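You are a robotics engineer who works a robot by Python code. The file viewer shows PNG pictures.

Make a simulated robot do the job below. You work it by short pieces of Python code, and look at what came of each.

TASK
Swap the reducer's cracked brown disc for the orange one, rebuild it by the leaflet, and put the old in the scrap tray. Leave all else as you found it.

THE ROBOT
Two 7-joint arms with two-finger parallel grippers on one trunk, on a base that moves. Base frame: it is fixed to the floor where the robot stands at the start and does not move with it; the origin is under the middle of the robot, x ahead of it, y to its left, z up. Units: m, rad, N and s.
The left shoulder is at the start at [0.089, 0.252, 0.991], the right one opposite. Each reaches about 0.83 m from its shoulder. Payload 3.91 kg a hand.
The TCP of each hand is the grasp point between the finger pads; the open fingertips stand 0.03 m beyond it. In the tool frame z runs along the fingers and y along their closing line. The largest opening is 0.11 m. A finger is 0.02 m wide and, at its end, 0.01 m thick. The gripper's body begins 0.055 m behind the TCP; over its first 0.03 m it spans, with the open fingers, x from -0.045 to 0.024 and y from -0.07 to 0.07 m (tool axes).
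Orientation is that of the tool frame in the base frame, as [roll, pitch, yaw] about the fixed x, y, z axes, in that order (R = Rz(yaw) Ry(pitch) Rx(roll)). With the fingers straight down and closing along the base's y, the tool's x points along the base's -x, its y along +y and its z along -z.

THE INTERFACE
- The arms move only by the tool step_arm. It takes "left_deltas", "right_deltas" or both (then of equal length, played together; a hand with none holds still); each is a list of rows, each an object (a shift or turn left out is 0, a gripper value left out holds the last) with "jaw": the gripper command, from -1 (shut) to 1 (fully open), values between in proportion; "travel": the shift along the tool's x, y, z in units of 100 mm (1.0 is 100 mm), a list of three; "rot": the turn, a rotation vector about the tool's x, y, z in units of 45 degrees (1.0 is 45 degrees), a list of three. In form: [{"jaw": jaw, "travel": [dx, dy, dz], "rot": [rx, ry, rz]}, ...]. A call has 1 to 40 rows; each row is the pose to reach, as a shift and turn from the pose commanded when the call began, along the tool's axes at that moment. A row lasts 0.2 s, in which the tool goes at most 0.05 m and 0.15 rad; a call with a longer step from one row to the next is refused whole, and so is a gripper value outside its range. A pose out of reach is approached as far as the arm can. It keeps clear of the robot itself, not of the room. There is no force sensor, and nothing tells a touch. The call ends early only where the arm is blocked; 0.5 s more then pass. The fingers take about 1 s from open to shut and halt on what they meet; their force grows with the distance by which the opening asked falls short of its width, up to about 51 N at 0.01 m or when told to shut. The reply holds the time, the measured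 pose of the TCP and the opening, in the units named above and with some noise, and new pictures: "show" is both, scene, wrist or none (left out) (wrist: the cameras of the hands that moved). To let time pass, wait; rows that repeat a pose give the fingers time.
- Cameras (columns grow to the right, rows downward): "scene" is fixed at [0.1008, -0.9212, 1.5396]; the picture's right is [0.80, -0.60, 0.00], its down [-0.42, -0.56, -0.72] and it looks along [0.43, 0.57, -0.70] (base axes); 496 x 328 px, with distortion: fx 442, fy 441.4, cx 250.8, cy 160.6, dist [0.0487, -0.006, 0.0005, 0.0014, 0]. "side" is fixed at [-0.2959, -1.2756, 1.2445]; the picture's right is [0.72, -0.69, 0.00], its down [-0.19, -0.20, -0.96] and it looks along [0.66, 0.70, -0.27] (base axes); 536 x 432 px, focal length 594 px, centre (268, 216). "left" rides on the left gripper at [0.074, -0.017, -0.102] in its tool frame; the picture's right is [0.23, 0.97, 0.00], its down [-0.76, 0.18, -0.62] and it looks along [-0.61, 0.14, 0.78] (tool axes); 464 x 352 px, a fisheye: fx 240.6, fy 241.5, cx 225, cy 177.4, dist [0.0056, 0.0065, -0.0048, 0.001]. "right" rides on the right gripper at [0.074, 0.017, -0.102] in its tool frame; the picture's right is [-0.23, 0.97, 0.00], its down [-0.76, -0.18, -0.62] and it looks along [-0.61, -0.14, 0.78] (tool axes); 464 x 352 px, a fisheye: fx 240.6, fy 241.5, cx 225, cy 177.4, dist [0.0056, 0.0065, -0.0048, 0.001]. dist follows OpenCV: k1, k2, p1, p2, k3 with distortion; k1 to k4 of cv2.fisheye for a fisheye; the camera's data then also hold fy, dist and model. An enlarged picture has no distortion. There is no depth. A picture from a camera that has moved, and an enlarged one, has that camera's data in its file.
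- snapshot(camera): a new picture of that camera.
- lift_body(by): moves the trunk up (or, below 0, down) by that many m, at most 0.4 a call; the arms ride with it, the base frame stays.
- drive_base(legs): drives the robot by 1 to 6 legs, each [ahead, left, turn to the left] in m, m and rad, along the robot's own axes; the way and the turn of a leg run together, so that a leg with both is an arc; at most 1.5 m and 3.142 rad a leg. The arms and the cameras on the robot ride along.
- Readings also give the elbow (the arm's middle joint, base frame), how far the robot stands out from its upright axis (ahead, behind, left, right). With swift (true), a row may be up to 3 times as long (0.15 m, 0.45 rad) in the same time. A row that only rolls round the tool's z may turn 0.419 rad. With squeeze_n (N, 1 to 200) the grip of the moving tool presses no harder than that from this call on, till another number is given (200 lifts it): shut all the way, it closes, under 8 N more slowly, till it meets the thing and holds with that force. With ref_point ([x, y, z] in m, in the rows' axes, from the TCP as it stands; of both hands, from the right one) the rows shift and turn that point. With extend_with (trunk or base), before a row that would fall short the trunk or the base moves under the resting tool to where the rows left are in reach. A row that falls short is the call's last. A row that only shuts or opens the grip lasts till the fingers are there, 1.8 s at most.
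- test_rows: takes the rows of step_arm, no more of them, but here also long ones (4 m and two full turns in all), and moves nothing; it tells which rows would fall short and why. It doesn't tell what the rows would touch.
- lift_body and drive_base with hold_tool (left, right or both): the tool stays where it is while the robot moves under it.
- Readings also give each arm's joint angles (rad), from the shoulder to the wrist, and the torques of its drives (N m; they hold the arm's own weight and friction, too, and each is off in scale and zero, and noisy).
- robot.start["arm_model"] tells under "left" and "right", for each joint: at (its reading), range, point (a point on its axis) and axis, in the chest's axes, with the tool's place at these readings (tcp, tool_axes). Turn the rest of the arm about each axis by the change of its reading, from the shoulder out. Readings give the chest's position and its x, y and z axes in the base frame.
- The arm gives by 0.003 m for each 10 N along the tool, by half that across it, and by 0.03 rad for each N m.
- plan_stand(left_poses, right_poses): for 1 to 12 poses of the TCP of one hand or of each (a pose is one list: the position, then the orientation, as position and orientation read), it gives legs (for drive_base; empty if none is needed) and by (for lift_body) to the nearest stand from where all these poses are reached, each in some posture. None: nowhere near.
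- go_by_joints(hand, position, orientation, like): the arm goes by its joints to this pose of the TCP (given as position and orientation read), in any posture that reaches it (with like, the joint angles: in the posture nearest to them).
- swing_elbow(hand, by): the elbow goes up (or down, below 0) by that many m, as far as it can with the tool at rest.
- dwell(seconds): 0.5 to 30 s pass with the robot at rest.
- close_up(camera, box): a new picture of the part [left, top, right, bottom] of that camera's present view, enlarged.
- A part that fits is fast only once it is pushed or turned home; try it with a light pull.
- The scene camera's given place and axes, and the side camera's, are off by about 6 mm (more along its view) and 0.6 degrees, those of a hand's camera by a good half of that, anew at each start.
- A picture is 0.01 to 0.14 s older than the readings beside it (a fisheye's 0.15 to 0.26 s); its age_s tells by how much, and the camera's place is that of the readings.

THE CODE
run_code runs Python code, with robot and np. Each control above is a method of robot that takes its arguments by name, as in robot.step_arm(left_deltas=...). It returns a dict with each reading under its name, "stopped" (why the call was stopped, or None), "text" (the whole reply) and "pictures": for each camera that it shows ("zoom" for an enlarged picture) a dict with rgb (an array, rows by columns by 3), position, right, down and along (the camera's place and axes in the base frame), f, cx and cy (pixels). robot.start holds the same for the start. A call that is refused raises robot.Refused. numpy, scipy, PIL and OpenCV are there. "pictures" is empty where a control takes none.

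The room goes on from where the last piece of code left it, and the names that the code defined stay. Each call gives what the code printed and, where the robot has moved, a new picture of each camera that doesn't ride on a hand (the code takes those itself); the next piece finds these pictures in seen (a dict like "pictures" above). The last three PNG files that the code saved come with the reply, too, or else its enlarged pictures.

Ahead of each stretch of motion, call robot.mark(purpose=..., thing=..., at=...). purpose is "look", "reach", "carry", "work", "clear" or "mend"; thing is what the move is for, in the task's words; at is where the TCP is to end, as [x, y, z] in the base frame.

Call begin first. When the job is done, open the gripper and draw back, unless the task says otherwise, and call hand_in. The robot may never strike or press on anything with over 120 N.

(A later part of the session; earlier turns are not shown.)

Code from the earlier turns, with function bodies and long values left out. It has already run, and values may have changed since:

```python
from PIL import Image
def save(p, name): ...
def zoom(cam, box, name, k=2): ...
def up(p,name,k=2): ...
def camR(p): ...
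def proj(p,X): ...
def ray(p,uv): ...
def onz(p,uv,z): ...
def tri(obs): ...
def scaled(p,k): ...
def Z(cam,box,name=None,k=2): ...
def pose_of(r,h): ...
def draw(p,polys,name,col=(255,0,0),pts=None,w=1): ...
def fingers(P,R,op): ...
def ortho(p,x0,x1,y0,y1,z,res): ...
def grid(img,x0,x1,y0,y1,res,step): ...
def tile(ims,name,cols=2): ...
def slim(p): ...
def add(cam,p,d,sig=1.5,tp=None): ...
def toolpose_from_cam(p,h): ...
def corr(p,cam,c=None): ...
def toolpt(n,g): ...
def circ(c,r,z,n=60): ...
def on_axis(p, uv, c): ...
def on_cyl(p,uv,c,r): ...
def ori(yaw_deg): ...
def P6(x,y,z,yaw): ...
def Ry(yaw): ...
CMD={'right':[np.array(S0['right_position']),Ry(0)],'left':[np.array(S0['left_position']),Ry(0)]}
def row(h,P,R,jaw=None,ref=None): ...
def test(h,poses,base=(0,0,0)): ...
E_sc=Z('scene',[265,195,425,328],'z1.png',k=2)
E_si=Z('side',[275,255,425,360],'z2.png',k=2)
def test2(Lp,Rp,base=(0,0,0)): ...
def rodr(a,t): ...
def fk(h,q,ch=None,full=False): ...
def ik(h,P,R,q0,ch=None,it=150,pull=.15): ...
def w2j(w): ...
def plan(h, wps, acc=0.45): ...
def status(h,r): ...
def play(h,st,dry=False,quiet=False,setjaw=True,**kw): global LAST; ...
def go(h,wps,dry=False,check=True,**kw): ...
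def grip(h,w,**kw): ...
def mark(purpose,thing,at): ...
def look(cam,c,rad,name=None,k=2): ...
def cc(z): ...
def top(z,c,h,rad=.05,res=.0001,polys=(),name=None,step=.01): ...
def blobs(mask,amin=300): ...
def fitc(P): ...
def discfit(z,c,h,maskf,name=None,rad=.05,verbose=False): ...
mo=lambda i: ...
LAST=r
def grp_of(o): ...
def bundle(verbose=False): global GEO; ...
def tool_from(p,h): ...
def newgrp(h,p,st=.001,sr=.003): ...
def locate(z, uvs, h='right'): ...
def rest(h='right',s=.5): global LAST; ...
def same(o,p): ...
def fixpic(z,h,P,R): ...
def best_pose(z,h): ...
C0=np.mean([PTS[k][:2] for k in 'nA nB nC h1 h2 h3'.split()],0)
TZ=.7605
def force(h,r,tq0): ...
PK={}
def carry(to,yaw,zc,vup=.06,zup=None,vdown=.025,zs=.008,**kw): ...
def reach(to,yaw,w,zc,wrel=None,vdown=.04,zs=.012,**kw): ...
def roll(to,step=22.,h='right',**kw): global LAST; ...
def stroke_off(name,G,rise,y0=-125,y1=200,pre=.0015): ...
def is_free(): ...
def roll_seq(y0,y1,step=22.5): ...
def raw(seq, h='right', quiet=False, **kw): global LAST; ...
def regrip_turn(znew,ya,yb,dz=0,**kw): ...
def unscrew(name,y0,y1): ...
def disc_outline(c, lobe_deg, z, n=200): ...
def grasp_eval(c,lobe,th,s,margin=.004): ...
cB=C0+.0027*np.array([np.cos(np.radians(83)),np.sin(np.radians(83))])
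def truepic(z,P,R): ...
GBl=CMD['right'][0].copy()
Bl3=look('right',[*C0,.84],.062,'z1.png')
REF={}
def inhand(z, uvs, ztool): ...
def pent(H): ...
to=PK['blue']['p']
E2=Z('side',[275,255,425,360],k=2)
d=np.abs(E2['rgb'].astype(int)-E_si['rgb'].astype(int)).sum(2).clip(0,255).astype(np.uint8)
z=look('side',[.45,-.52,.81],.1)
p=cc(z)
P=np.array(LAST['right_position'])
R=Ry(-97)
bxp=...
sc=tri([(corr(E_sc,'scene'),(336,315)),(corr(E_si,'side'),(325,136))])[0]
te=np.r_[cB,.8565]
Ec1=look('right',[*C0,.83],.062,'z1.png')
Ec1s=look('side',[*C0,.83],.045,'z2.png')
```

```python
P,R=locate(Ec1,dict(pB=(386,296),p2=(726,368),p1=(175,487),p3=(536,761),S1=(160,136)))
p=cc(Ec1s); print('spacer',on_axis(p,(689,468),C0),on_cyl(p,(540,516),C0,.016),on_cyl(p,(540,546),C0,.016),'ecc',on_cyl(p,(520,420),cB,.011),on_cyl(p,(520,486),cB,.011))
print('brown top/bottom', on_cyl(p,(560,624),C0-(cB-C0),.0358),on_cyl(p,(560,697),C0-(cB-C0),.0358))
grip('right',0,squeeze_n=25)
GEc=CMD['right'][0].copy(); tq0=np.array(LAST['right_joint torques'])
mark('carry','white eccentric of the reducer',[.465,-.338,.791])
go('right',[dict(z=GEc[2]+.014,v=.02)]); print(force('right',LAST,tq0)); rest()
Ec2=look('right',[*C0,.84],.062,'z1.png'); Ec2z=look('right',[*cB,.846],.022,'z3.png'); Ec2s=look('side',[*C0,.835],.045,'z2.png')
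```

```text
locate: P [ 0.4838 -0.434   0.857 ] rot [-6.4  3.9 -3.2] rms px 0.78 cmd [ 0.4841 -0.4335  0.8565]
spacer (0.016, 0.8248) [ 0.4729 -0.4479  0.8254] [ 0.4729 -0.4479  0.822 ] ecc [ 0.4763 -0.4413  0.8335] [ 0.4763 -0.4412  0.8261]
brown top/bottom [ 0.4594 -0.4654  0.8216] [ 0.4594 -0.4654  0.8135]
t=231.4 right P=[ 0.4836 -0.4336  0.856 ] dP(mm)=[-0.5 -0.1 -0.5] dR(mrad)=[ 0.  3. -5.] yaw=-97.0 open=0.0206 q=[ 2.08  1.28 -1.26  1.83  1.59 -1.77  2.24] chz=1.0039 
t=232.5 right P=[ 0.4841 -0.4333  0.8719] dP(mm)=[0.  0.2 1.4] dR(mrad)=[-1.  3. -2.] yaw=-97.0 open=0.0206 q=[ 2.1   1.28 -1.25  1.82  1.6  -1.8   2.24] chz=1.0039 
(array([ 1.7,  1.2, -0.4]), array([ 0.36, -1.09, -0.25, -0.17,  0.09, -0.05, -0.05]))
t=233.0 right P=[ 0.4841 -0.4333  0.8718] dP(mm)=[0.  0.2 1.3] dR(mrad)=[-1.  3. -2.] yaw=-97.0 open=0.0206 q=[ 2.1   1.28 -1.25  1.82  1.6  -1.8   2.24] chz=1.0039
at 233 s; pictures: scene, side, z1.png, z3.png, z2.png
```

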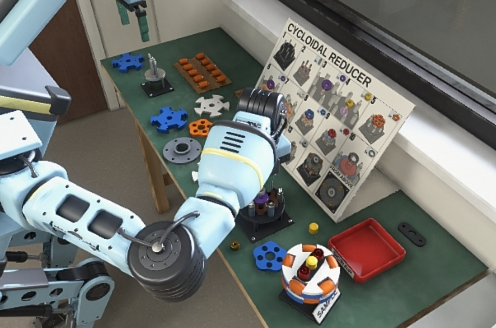

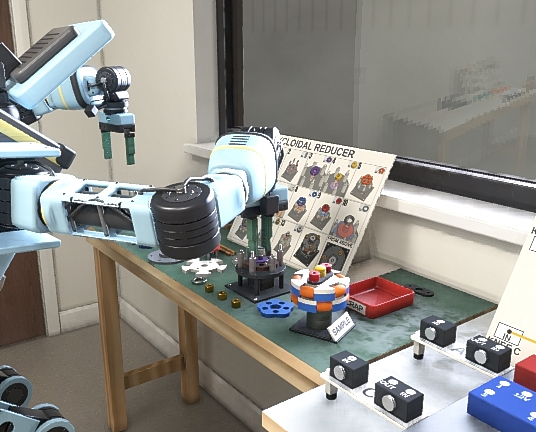

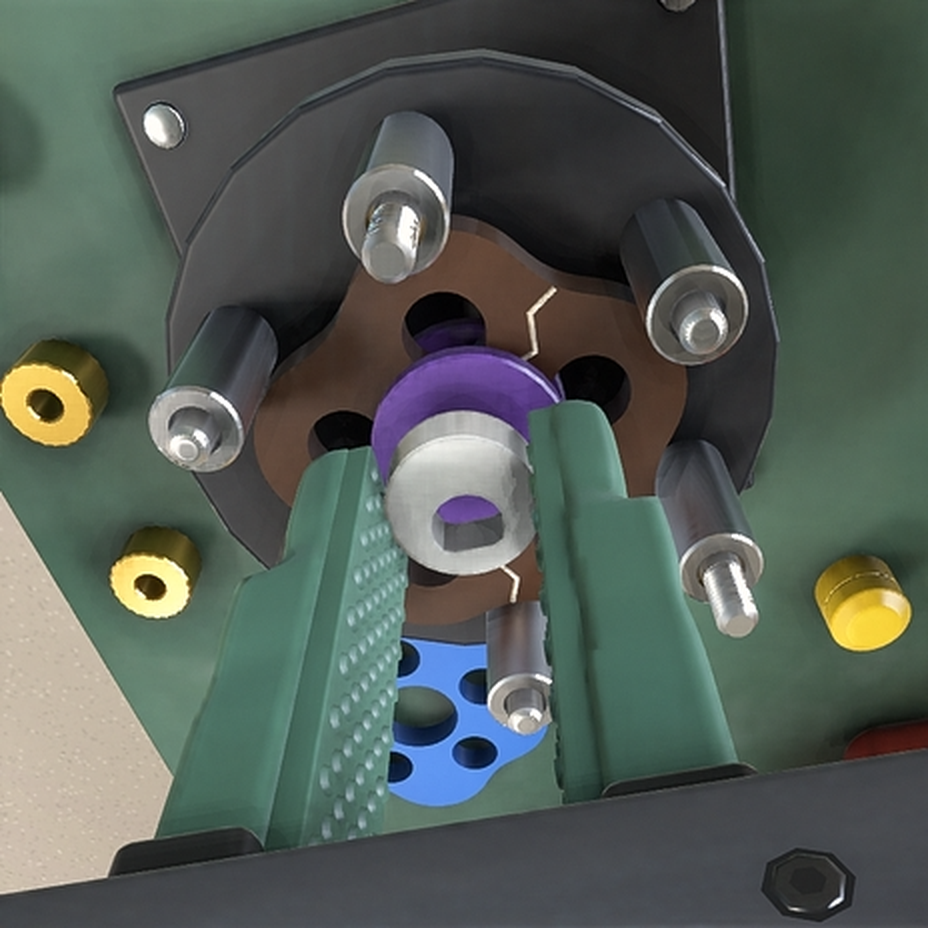

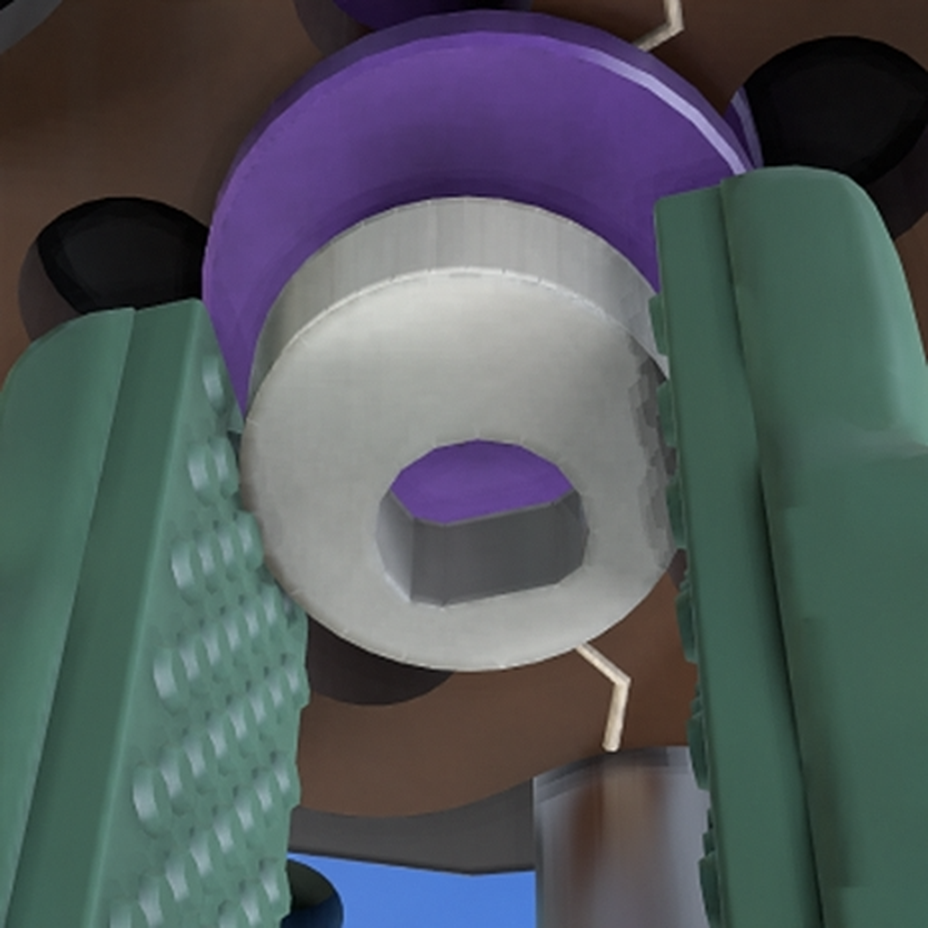

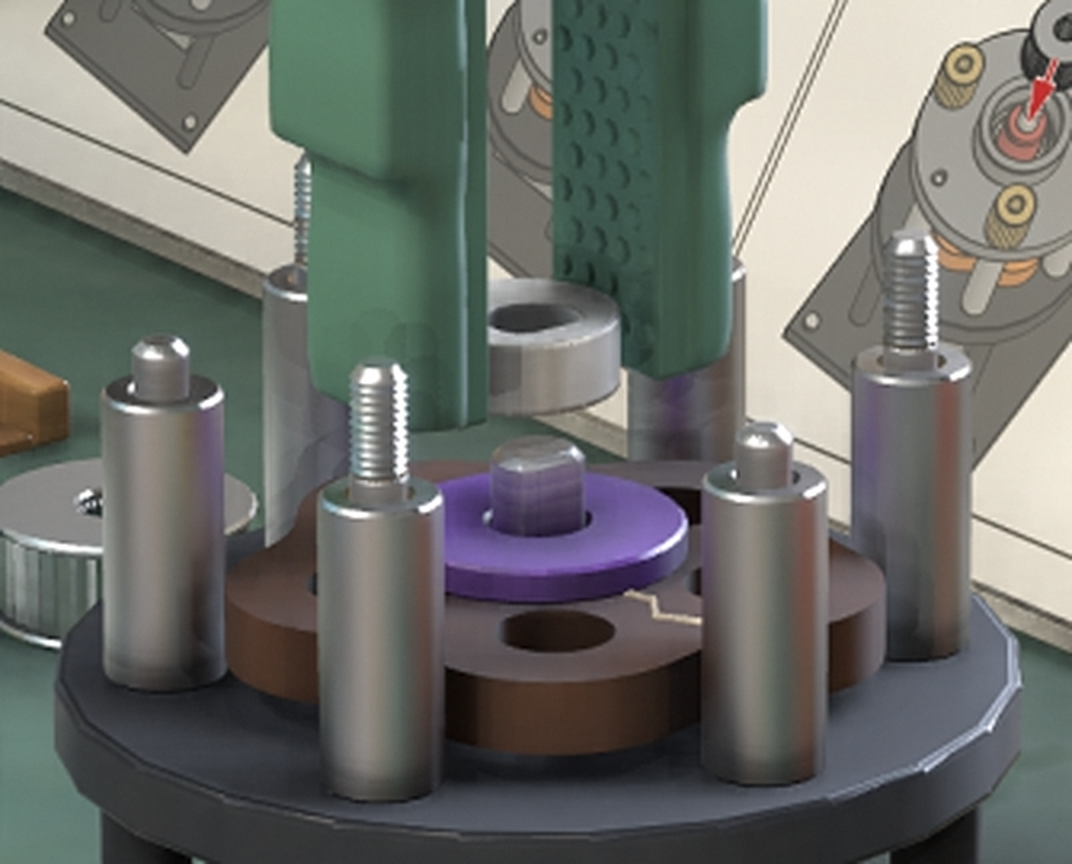

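```python
REF['ecc']=locate(Ec2,dict(pB=(385,260),p2=(703,331),p1=(186,448),p3=(526,720),pC=(738,621),S1=(165,125)))
PK['ecc']=dict(g=GEc.copy(),yaw=-97,p=np.array([.465,-.338,GEc[2]-(.8257-TZ)-.0003]),pyaw=-97)
to=PK['ecc']['p']; mark('carry','white eccentric of the reducer',to)
go('right',[dict(z=.905,v=.1,r=.012),dict(p=[to[0],to[1],.905],v=.18,r=.015),dict(z=to[2]+.008,v=.14,r=.003),dict(z=to[2],v=.02)]); rest()
PK['ecc']['pic']=look('right',[*to[:2],.768],.04,'z3.png')
mark('clear','white eccentric of the reducer',CMD['right'][0]+[0,0,.05])
grip('right',.035,quiet=True)
ts=np.r_[C0,.852]; mark('reach','purple spacer of the reducer',ts)
go('right',[dict(z=.905,v=.15,r=.015),dict(p=[ts[0],ts[1],.905],w=.042,r=.01),dict(z=.865,v=.1,r=.002),dict(z=ts[2],v=.03)]); rest()
Sp1=look('right',[*C0,.83],.062,'z1.png'); Sp1s=look('side',[*C0,.83],.045,'z2.png')
```

```text
locate: P [ 0.4838 -0.434   0.8719] rot [-6.   4.4 -5.1] rms px 0.95 cmd [ 0.4841 -0.4335  0.8705]
t=235.7 right P=[ 0.4656 -0.3381  0.7903] dP(mm)=[ 0.6 -0.1 -0.7] dR(mrad)=[-1.  3. -2.] yaw=-97.0 open=0.0206 q=[ 1.98  1.18 -1.34  2.04  1.5  -1.63  2.55] chz=1.0059 
t=236.2 right P=[ 0.4656 -0.3381  0.7901] dP(mm)=[ 0.6 -0.1 -0.9] dR(mrad)=[-3.  1. -4.] yaw=-97.0 open=0.0206 q=[ 1.98  1.18 -1.34  2.04  1.5  -1.63  2.55] chz=1.0059 
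t=239.7 right P=[ 0.4848 -0.4367  0.8524] dP(mm)=[ 1.1 -0.5  0.4] dR(mrad)=[ 2.  1. -1.] yaw=-97.0 open=0.042 q=[ 2.07  1.29 -1.26  1.83  1.58 -1.76  2.23] chz=1.0025 
t=240.2 right P=[ 0.4848 -0.4367  0.8524] dP(mm)=[ 1.1 -0.5  0.4] dR(mrad)=[ 2.  1. -1.] yaw=-97.0 open=0.042 q=[ 2.07  1.29 -1.26  1.83  1.58 -1.76  2.23] chz=1.0025
at 240 s; pictures: scene, side, z3.png, z1.png, z2.png
```

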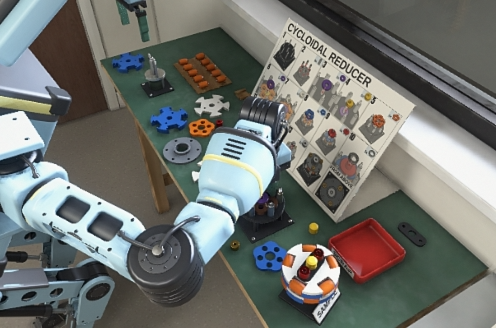

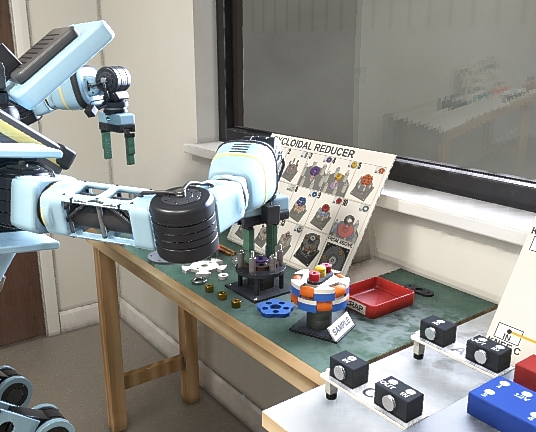

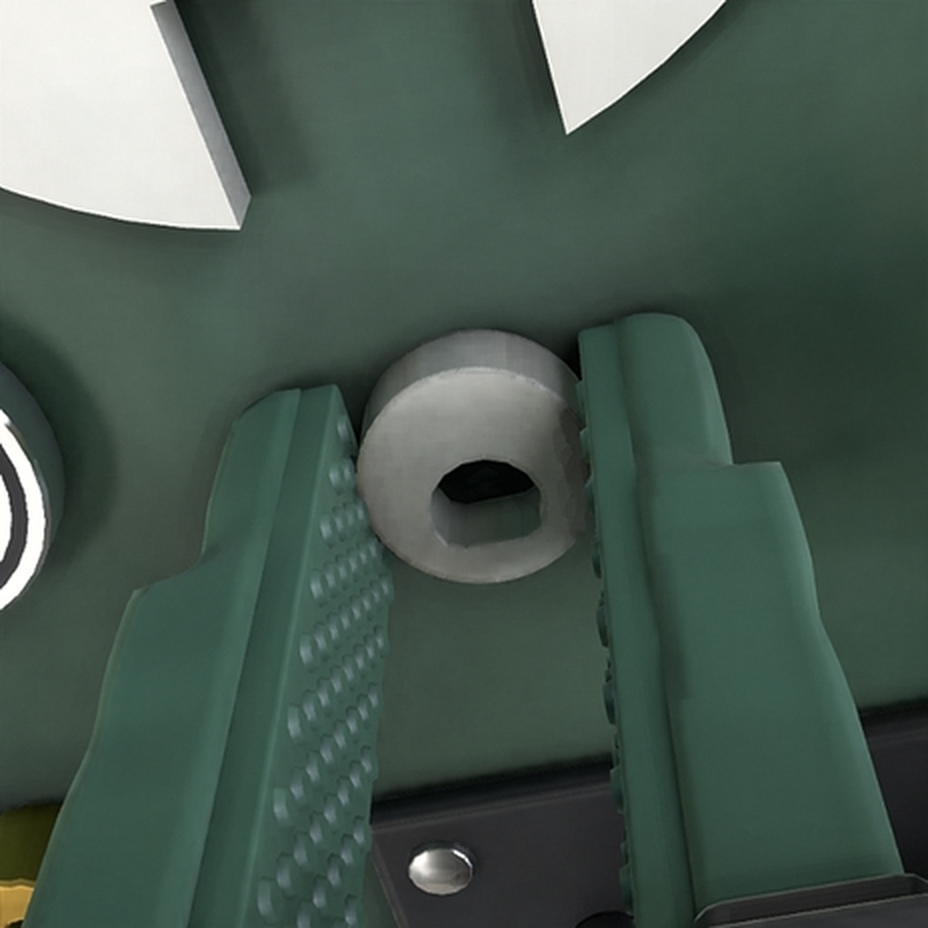

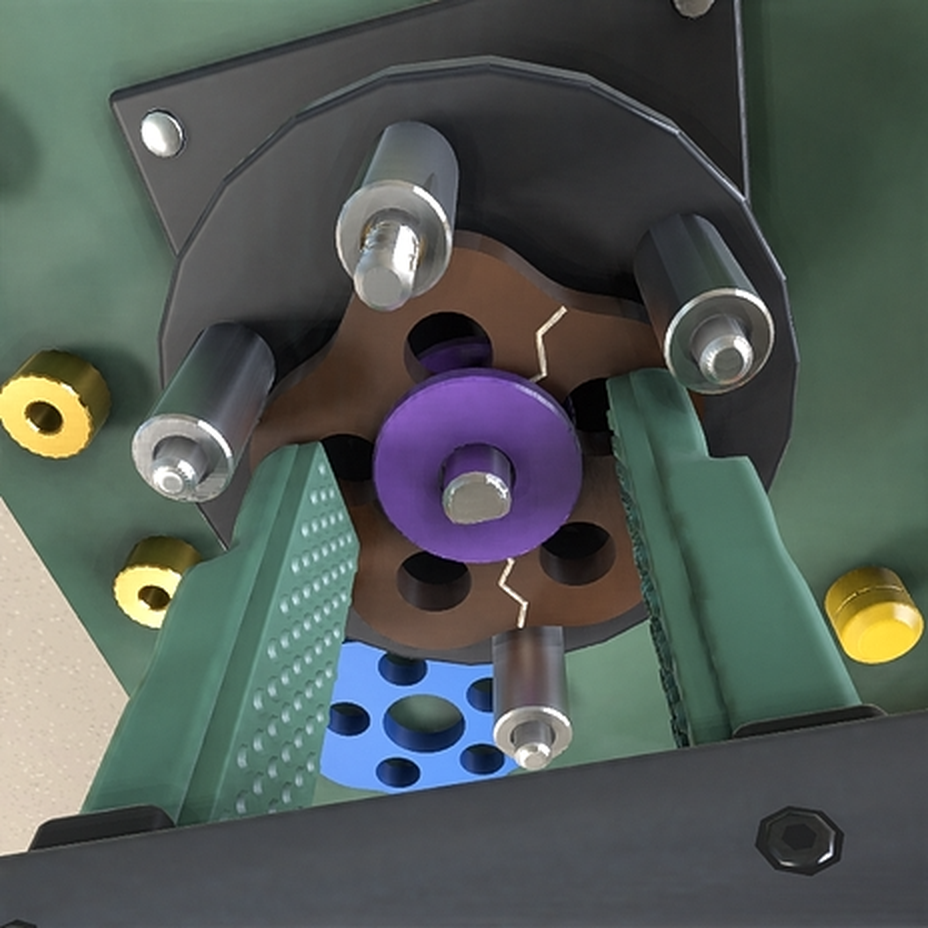

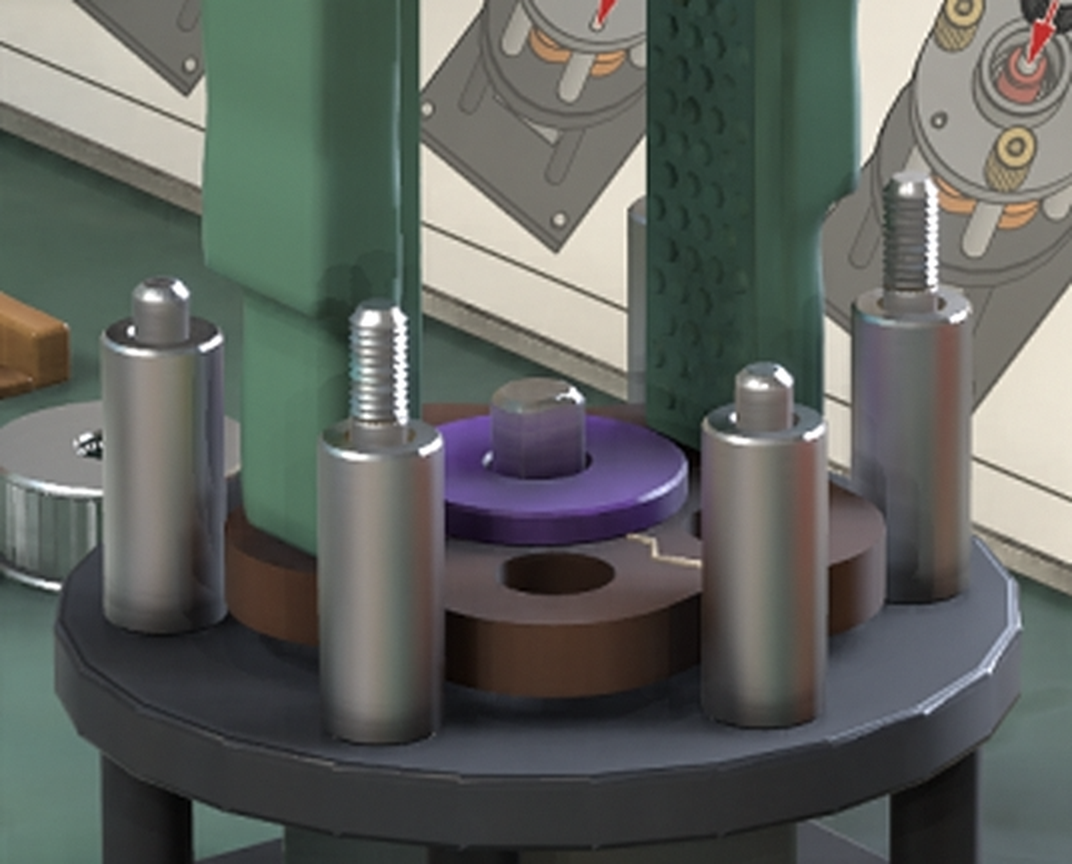

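```python
P,R=locate(Sp1,dict(pB=(379,287),p2=(727,363),p1=(172,482),p3=(534,757),S1=(162,133)))
grip('right',0,squeeze_n=20)
GSp=CMD['right'][0].copy(); tq0=np.array(LAST['right_joint torques'])
mark('carry','purple spacer of the reducer',[.528,-.345,.791])
go('right',[dict(z=GSp[2]+.018,v=.025)]); print(force('right',LAST,tq0)); rest()
Sp2=look('right',[*C0,.84],.062,'z1.png'); Sp2s=look('side',[*C0,.835],.045,'z2.png')
```

```text
locate: P [ 0.4836 -0.4364  0.8527] rot [-2.3  6.2 -2.3] rms px 0.97 cmd [ 0.4837 -0.4362  0.852 ]
t=241.2 right P=[ 0.4848 -0.4366  0.8525] dP(mm)=[ 1.1 -0.4  0.5] dR(mrad)=[ 2.  1. -1.] yaw=-97.0 open=0.0311 q=[ 2.07  1.29 -1.26  1.83  1.59 -1.76  2.23] chz=1.0025 
t=242.3 right P=[ 0.4838 -0.4366  0.8697] dP(mm)=[ 0.1 -0.4 -0.3] dR(mrad)=[ 2.  1. -1.] yaw=-97.0 open=0.0311 q=[ 2.1   1.28 -1.24  1.82  1.6  -1.8   2.23] chz=1.0025 
(array([ 2.3,  1.1, -0.4]), array([ 0.31, -1.19, -0.02, -0.38,  0.06, -0.08,  0.04]))
t=242.8 right P=[ 0.4838 -0.4367  0.8696] dP(mm)=[ 0.1 -0.5 -0.4] dR(mrad)=[ 2.  1. -1.] yaw=-97.0 open=0.0311 q=[ 2.1   1.28 -1.24  1.82  1.6  -1.8   2.23] chz=1.0025
at 243 s; pictures: scene, side, z1.png, z2.png
```

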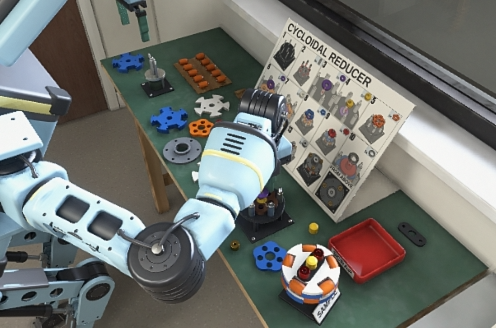

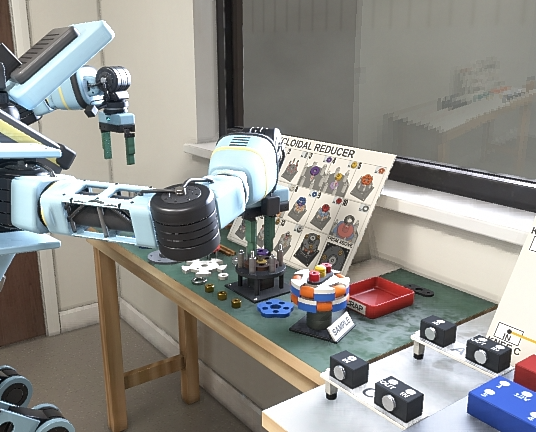

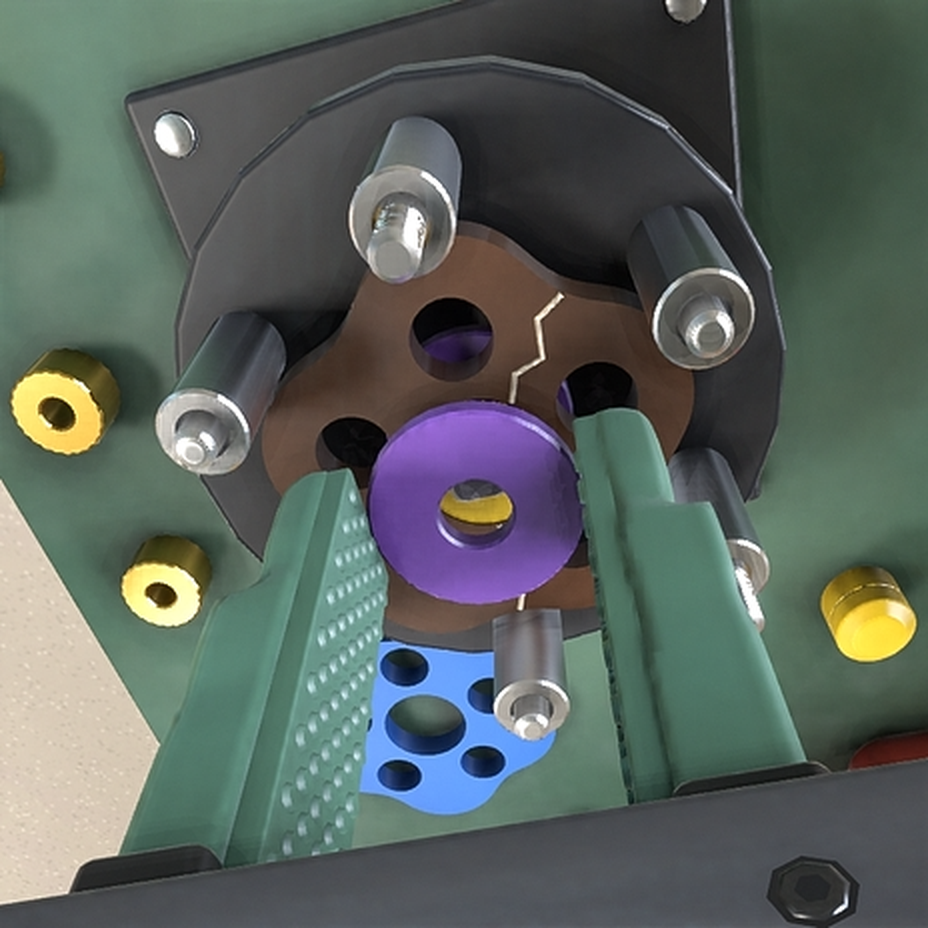

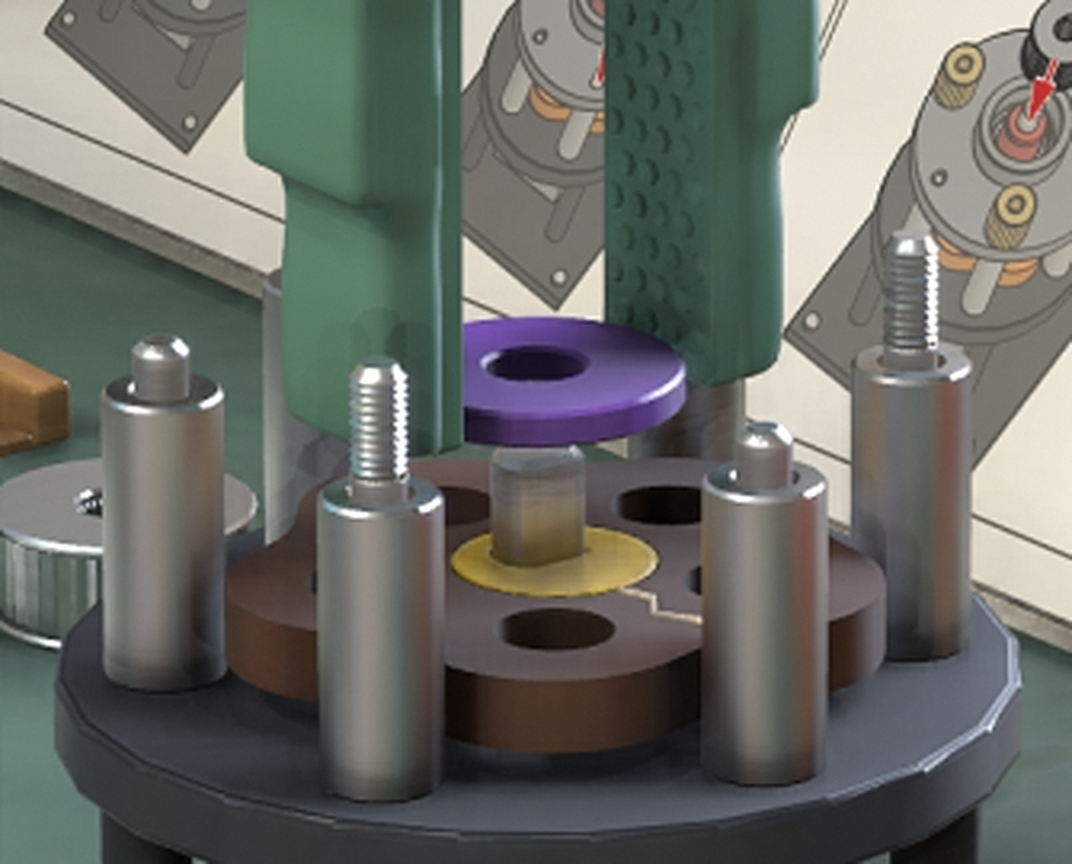

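```python
REF['spacer']=locate(Sp2,dict(pB=(393,260),p2=(708,335),p1=(193,451),p3=(530,727),S1=(176,135)))
PK['spacer']=dict(g=GSp.copy(),yaw=-97,p=np.array([.528,-.345,GSp[2]-(.8217-TZ)-.0001]),pyaw=-97)
to=PK['spacer']['p']; mark('carry','purple spacer of the reducer',to)
go('right',[dict(z=.903,v=.1,r=.012),dict(p=[to[0],to[1],.903],v=.18,r=.015),dict(z=to[2]+.008,v=.14,r=.003),dict(z=to[2],v=.02)]); rest()
PK['spacer']['pic']=look('right',[*to[:2],.765],.04,'z3.png')
mark('clear','purple spacer of the reducer',CMD['right'][0]+[0,0,.05])
grip('right',.043,quiet=True)
cBr=2*C0-cB; g=grasp_eval(cBr,82.8,51,0); print(g)
tb=np.r_[g['ctr'],.8445]; mark('reach','cracked brown disc',tb)
go('right',[dict(z=.85,v=.15,r=.004),dict(z=.905,yaw=-90,v=.15,r=.015),dict(p=[tb[0],tb[1],.905],yaw=-42,w=.077,r=.006),dict(z=.89,yaw=-39,v=.06)]); rest()
Br1=look('right',[*C0,.825],.062,'z1.png'); Br1s=look('side',[*C0,.84],.05,'z2.png')
```

```text
locate: P [ 0.4837 -0.4363  0.871 ] rot [-1.   3.8 -0.2] rms px 0.86 cmd [ 0.4837 -0.4362  0.87  ]
t=245.3 right P=[ 0.5269 -0.3449  0.7902] dP(mm)=[-1.1  0.1 -0.5] dR(mrad)=[ 2.  1. -1.] yaw=-97.0 open=0.0311 q=[ 1.99  1.04 -1.33  1.78  1.48 -1.65  2.41] chz=1.0045 
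t=245.8 right P=[ 0.5269 -0.3448  0.7905] dP(mm)=[-1.1  0.2 -0.2] dR(mrad)=[ 2.  1. -1.] yaw=-97.0 open=0.0311 q=[ 1.99  1.04 -1.33  1.78  1.48 -1.65  2.41] chz=1.0045 
{'w': np.float64(0.06815328026186455), 'ctr': array([ 0.4814, -0.4391]), 'clear': np.float64(0.002340475248776384), 'dh': np.float64(0.0021291219912280245), 'dl': np.float64(4.742541019683855e-05), 'chi': np.float64(0.009065167073732987), 'clo': np.float64(3.371345563797986e-06)}
t=249.6 right P=[ 0.4805 -0.44    0.8884] dP(mm)=[-0.9 -0.9 -1.6] dR(mrad)=[ 1.  0. -1.] yaw=-39.0 open=0.0767 q=[ 2.09  1.28 -1.18  1.81  1.61 -1.86  1.21] chz=1.0053 
t=250.1 right P=[ 0.4806 -0.4401  0.8885] dP(mm)=[-0.8 -1.  -1.5] dR(mrad)=[ 0. -0. -1.] yaw=-39.0 open=0.0767 q=[ 2.09  1.28 -1.18  1.81  1.61 -1.86  1.22] chz=1.0053
at 250 s; pictures: scene, side, z3.png, z1.png, z2.png
```

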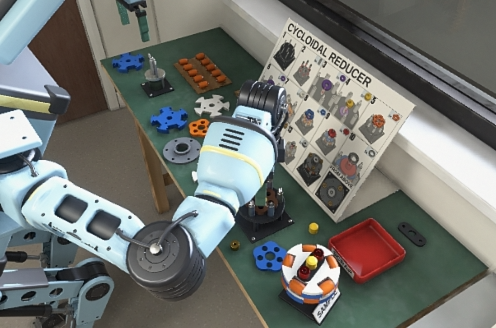

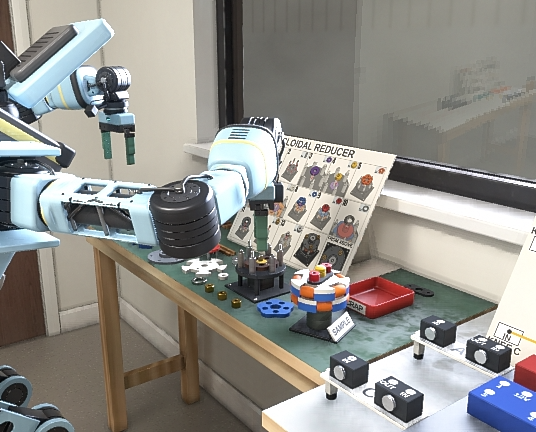

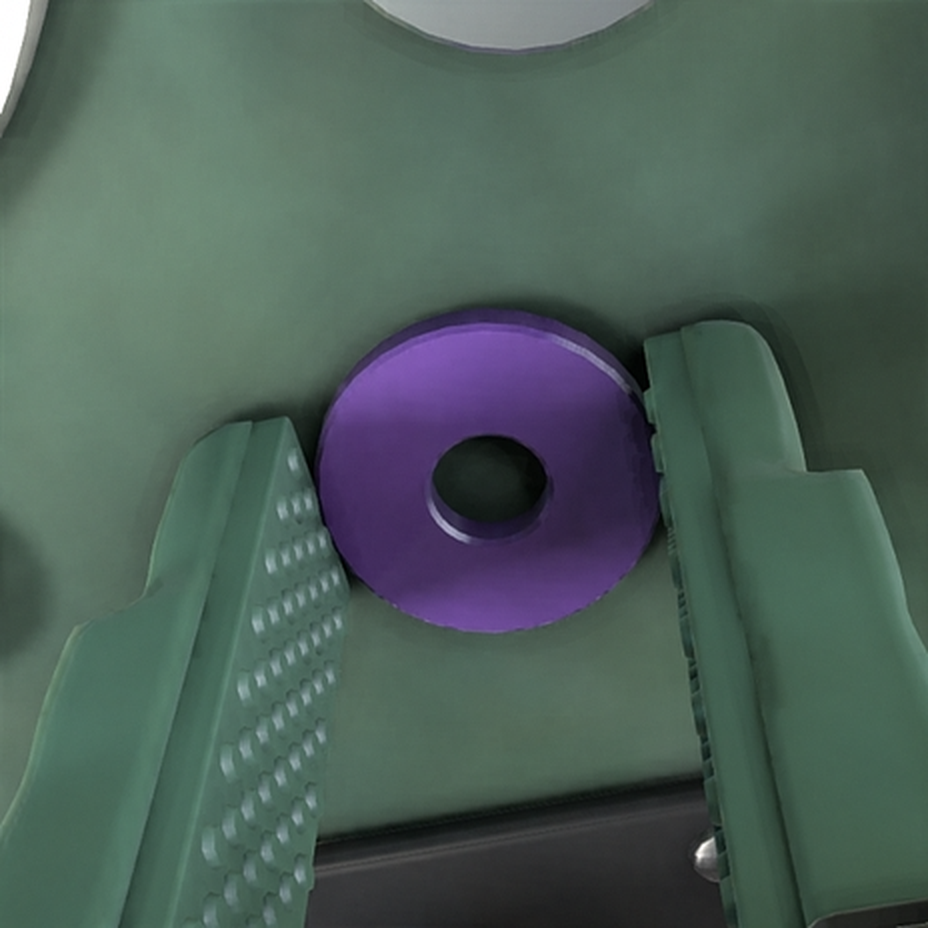

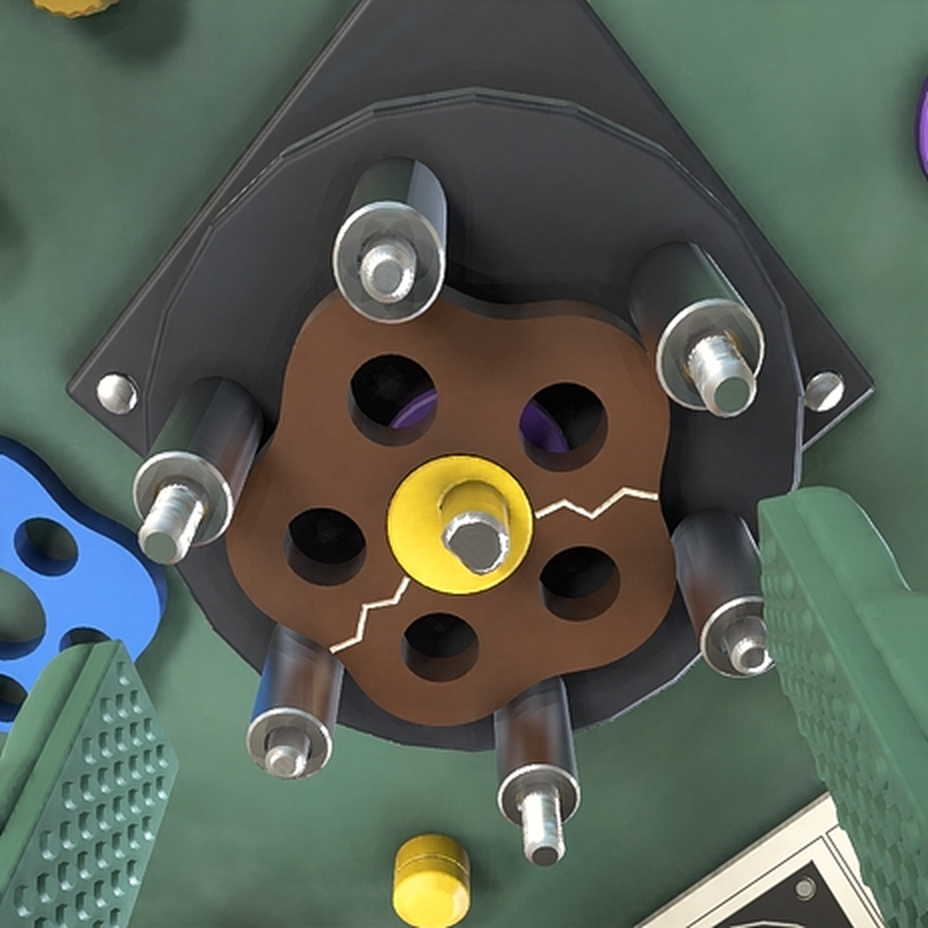

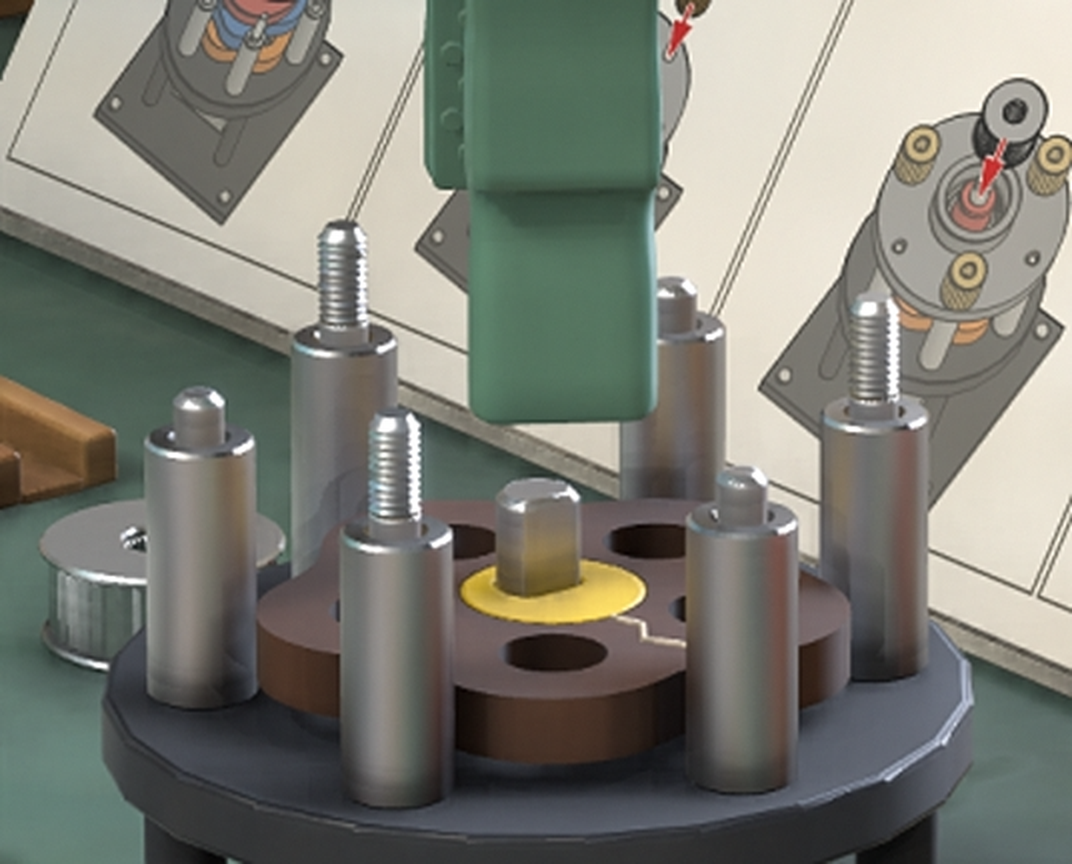

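```python
P,R=locate(Br1,dict(p1=(385,273),pB=(732,392),p2=(752,657),pC=(545,854),p3=(285,763),pA=(160,545),S2=(118,394)))
p=cc(truepic(Br1,P,R))
hs=np.array([onz(p,u,.8217)[:2] for u in [(393,400),(563,426),(580,583),(440,648),(325,547)]]); cbr,rb,aH=pent(hs)
ye=onz(p,(460,524),.8217)[:2]; print('brown',cbr-C0,rb,aH,'yellow',ye-C0,'shaft',onz(p,(475,542),.8335)[:2]-C0)
BROWN0=(cbr.copy(),aH,ye.copy())
tip=P+R@[0,0,.03]; g=grasp_eval(cbr,aH,51,0); d=g['ctr']-tip[:2]; print(g,'off',d*1000)
go('right',[dict(p=[*(CMD['right'][0][:2]+d*.7),.866],v=.06,r=.002),dict(z=.8445,v=.03)]); rest()
Br2=look('right',[*C0,.825],.062,'z1.png'); Br2s=look('side',[*C0,.83],.05,'z2.png')
```

```text
locate: P [ 0.4815 -0.4395  0.8901] rot [-0.1  0.7 -3.8] rms px 0.86 cmd [ 0.4814 -0.4391  0.89  ]
brown [-0.0002 -0.0031] 0.021091522785718467 10.990977275662692 yellow [-0.0004 -0.0028] shaft [-0.0002  0.0004]
{'w': np.float64(0.06812289442747484), 'ctr': array([ 0.4812, -0.4393]), 'clear': np.float64(0.002340475248776384), 'dh': np.float64(0.0020943527729489833), 'dl': np.float64(-0.0006874442025897251), 'chi': np.float64(0.008738940036691898), 'clo': np.float64(-0.00042843197662388854)} off [-0.2553  0.1781]
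t=252.0 right P=[ 0.4805 -0.4394  0.8435] dP(mm)=[-0.7 -0.5 -1. ] dR(mrad)=[ 0. -0. -1.] yaw=-39.0 open=0.0767 q=[ 2.06  1.31 -1.27  1.84  1.58 -1.73  1.21] chz=1.0036 
t=252.5 right P=[ 0.4805 -0.4394  0.8435] dP(mm)=[-0.7 -0.5 -1. ] dR(mrad)=[ 0. -0. -1.] yaw=-39.0 open=0.0767 q=[ 2.05  1.31 -1.27  1.84  1.58 -1.73  1.21] chz=1.0036
at 252 s; pictures: scene, side, z1.png, z2.png
```

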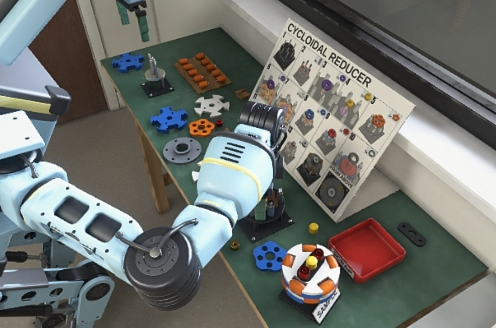

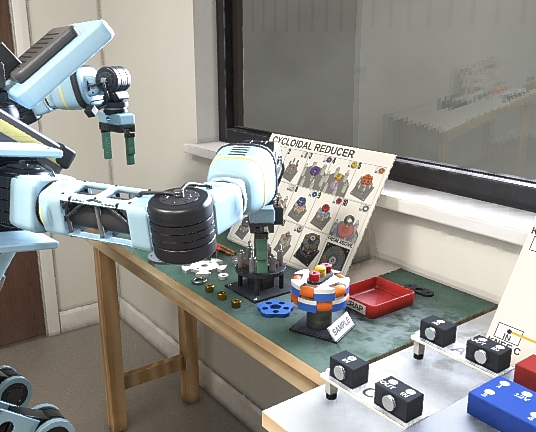

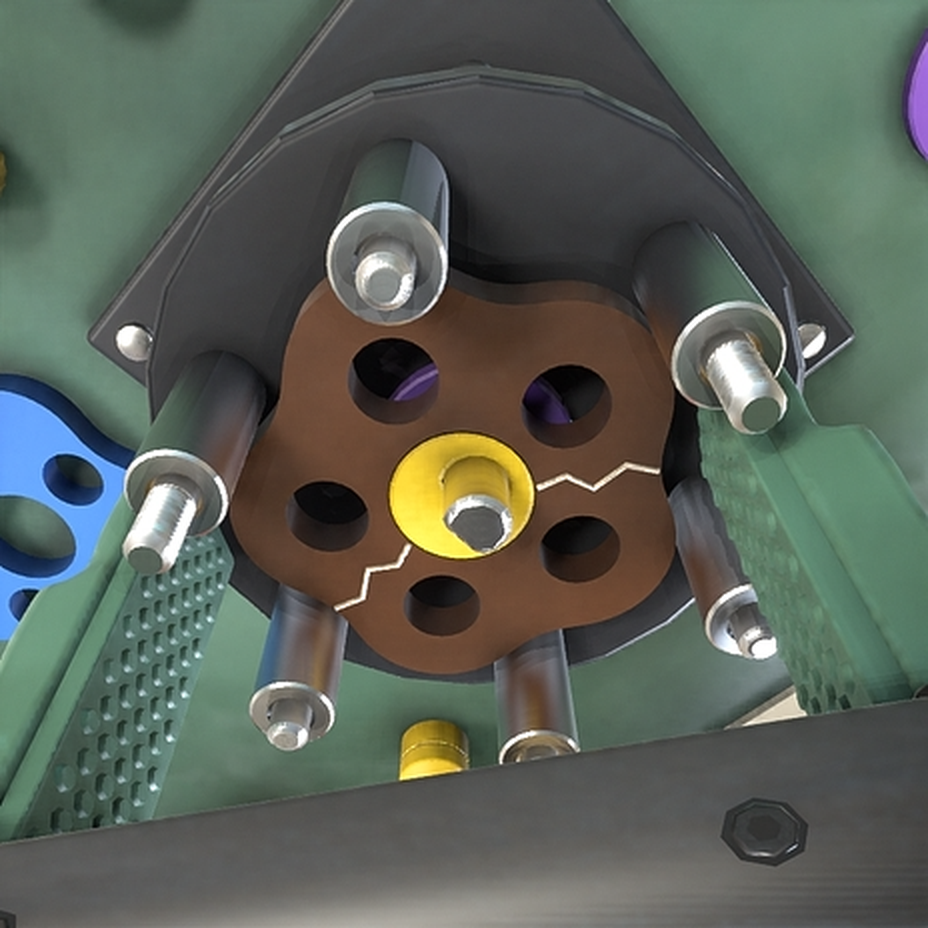

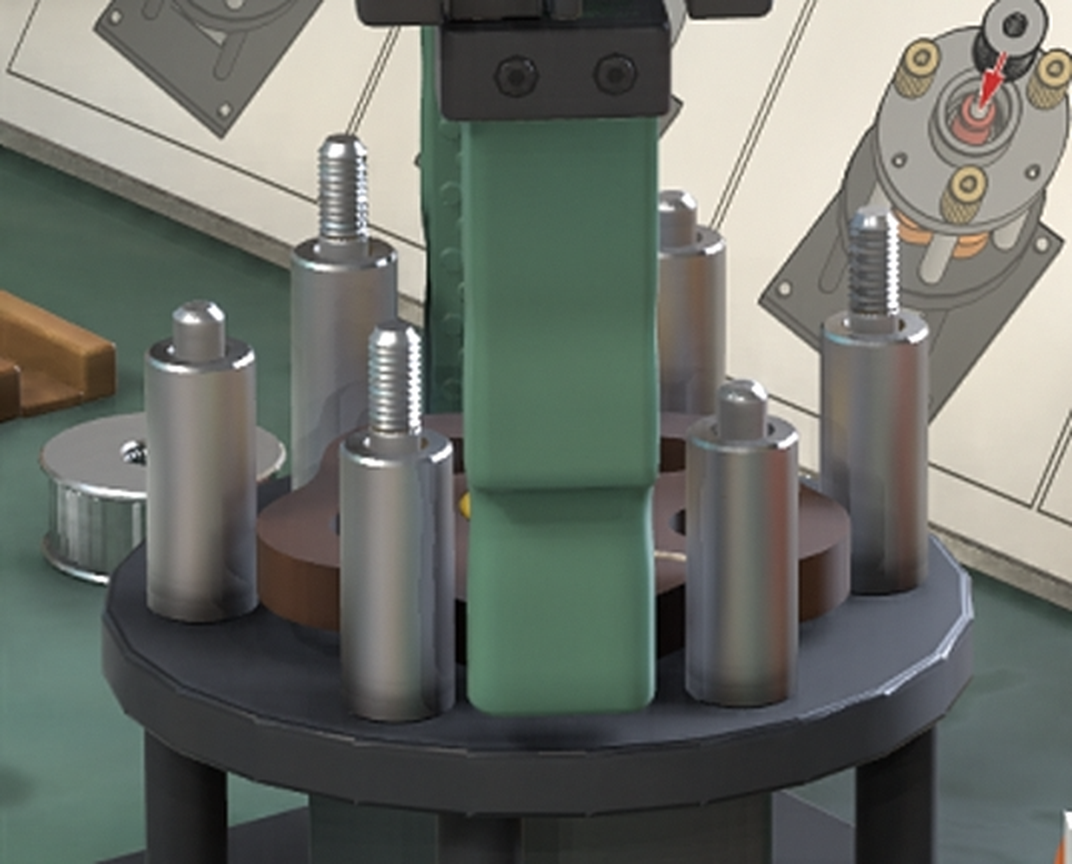

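```python
REF['brown0']=locate(Br2,dict(p1=(381,284),pB=(760,413),p2=(761,646),p3=(286,737),pA=(146,560),S2=(134,342)))
print('before',pent(inhand(Br2,[(393,381),(567,406),(580,549),(442,605),(328,516)],REF['brown0'][0][2]-.8217)))
grip('right',0,squeeze_n=20)
GBr=CMD['right'][0].copy(); tq0=np.array(LAST['right_joint torques'])
mark('carry','cracked brown disc',[.584,-.638,.795])
go('right',[dict(z=GBr[2]+.013,v=.02)]); print(force('right',LAST,tq0)); rest()
Br3=look('right',[*C0,.835],.062,'z1.png'); Br3s=look('side',[*C0,.83],.05,'z2.png')
```

```text
locate: P [ 0.4808 -0.4394  0.8447] rot [-1.9 -2.  -3.7] rms px 0.94 cmd [ 0.4812 -0.4389  0.8445]
before (array([-0.0018,  0.002 ]), np.float64(0.021067219597522738), np.float64(-14.117849330383759))
t=253.4 right P=[ 0.4805 -0.4394  0.8434] dP(mm)=[-0.7 -0.5 -1.1] dR(mrad)=[ 0. -0. -1.] yaw=-39.0 open=0.0677 q=[ 2.05  1.31 -1.27  1.84  1.58 -1.73  1.21] chz=1.0036 
t=254.5 right P=[ 0.4821 -0.4385  0.8566] dP(mm)=[ 0.9  0.4 -0.9] dR(mrad)=[ 0. -0. -1.] yaw=-39.0 open=0.0673 q=[ 2.07  1.3  -1.25  1.83  1.59 -1.77  1.21] chz=1.0036 
(array([ 1.9,  1. , -0. ]), array([ 0.39, -1.03,  0.1 , -0.2 ,  0.01, -0.03,  0.04]))
t=255.0 right P=[ 0.4822 -0.4384  0.8565] dP(mm)=[ 1.   0.5 -1. ] dR(mrad)=[ 0. -0. -1.] yaw=-39.0 open=0.0673 q=[ 2.07  1.3  -1.25  1.83  1.59 -1.77  1.21] chz=1.0036
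at 255 s; pictures: scene, side, z1.png, z2.png
```

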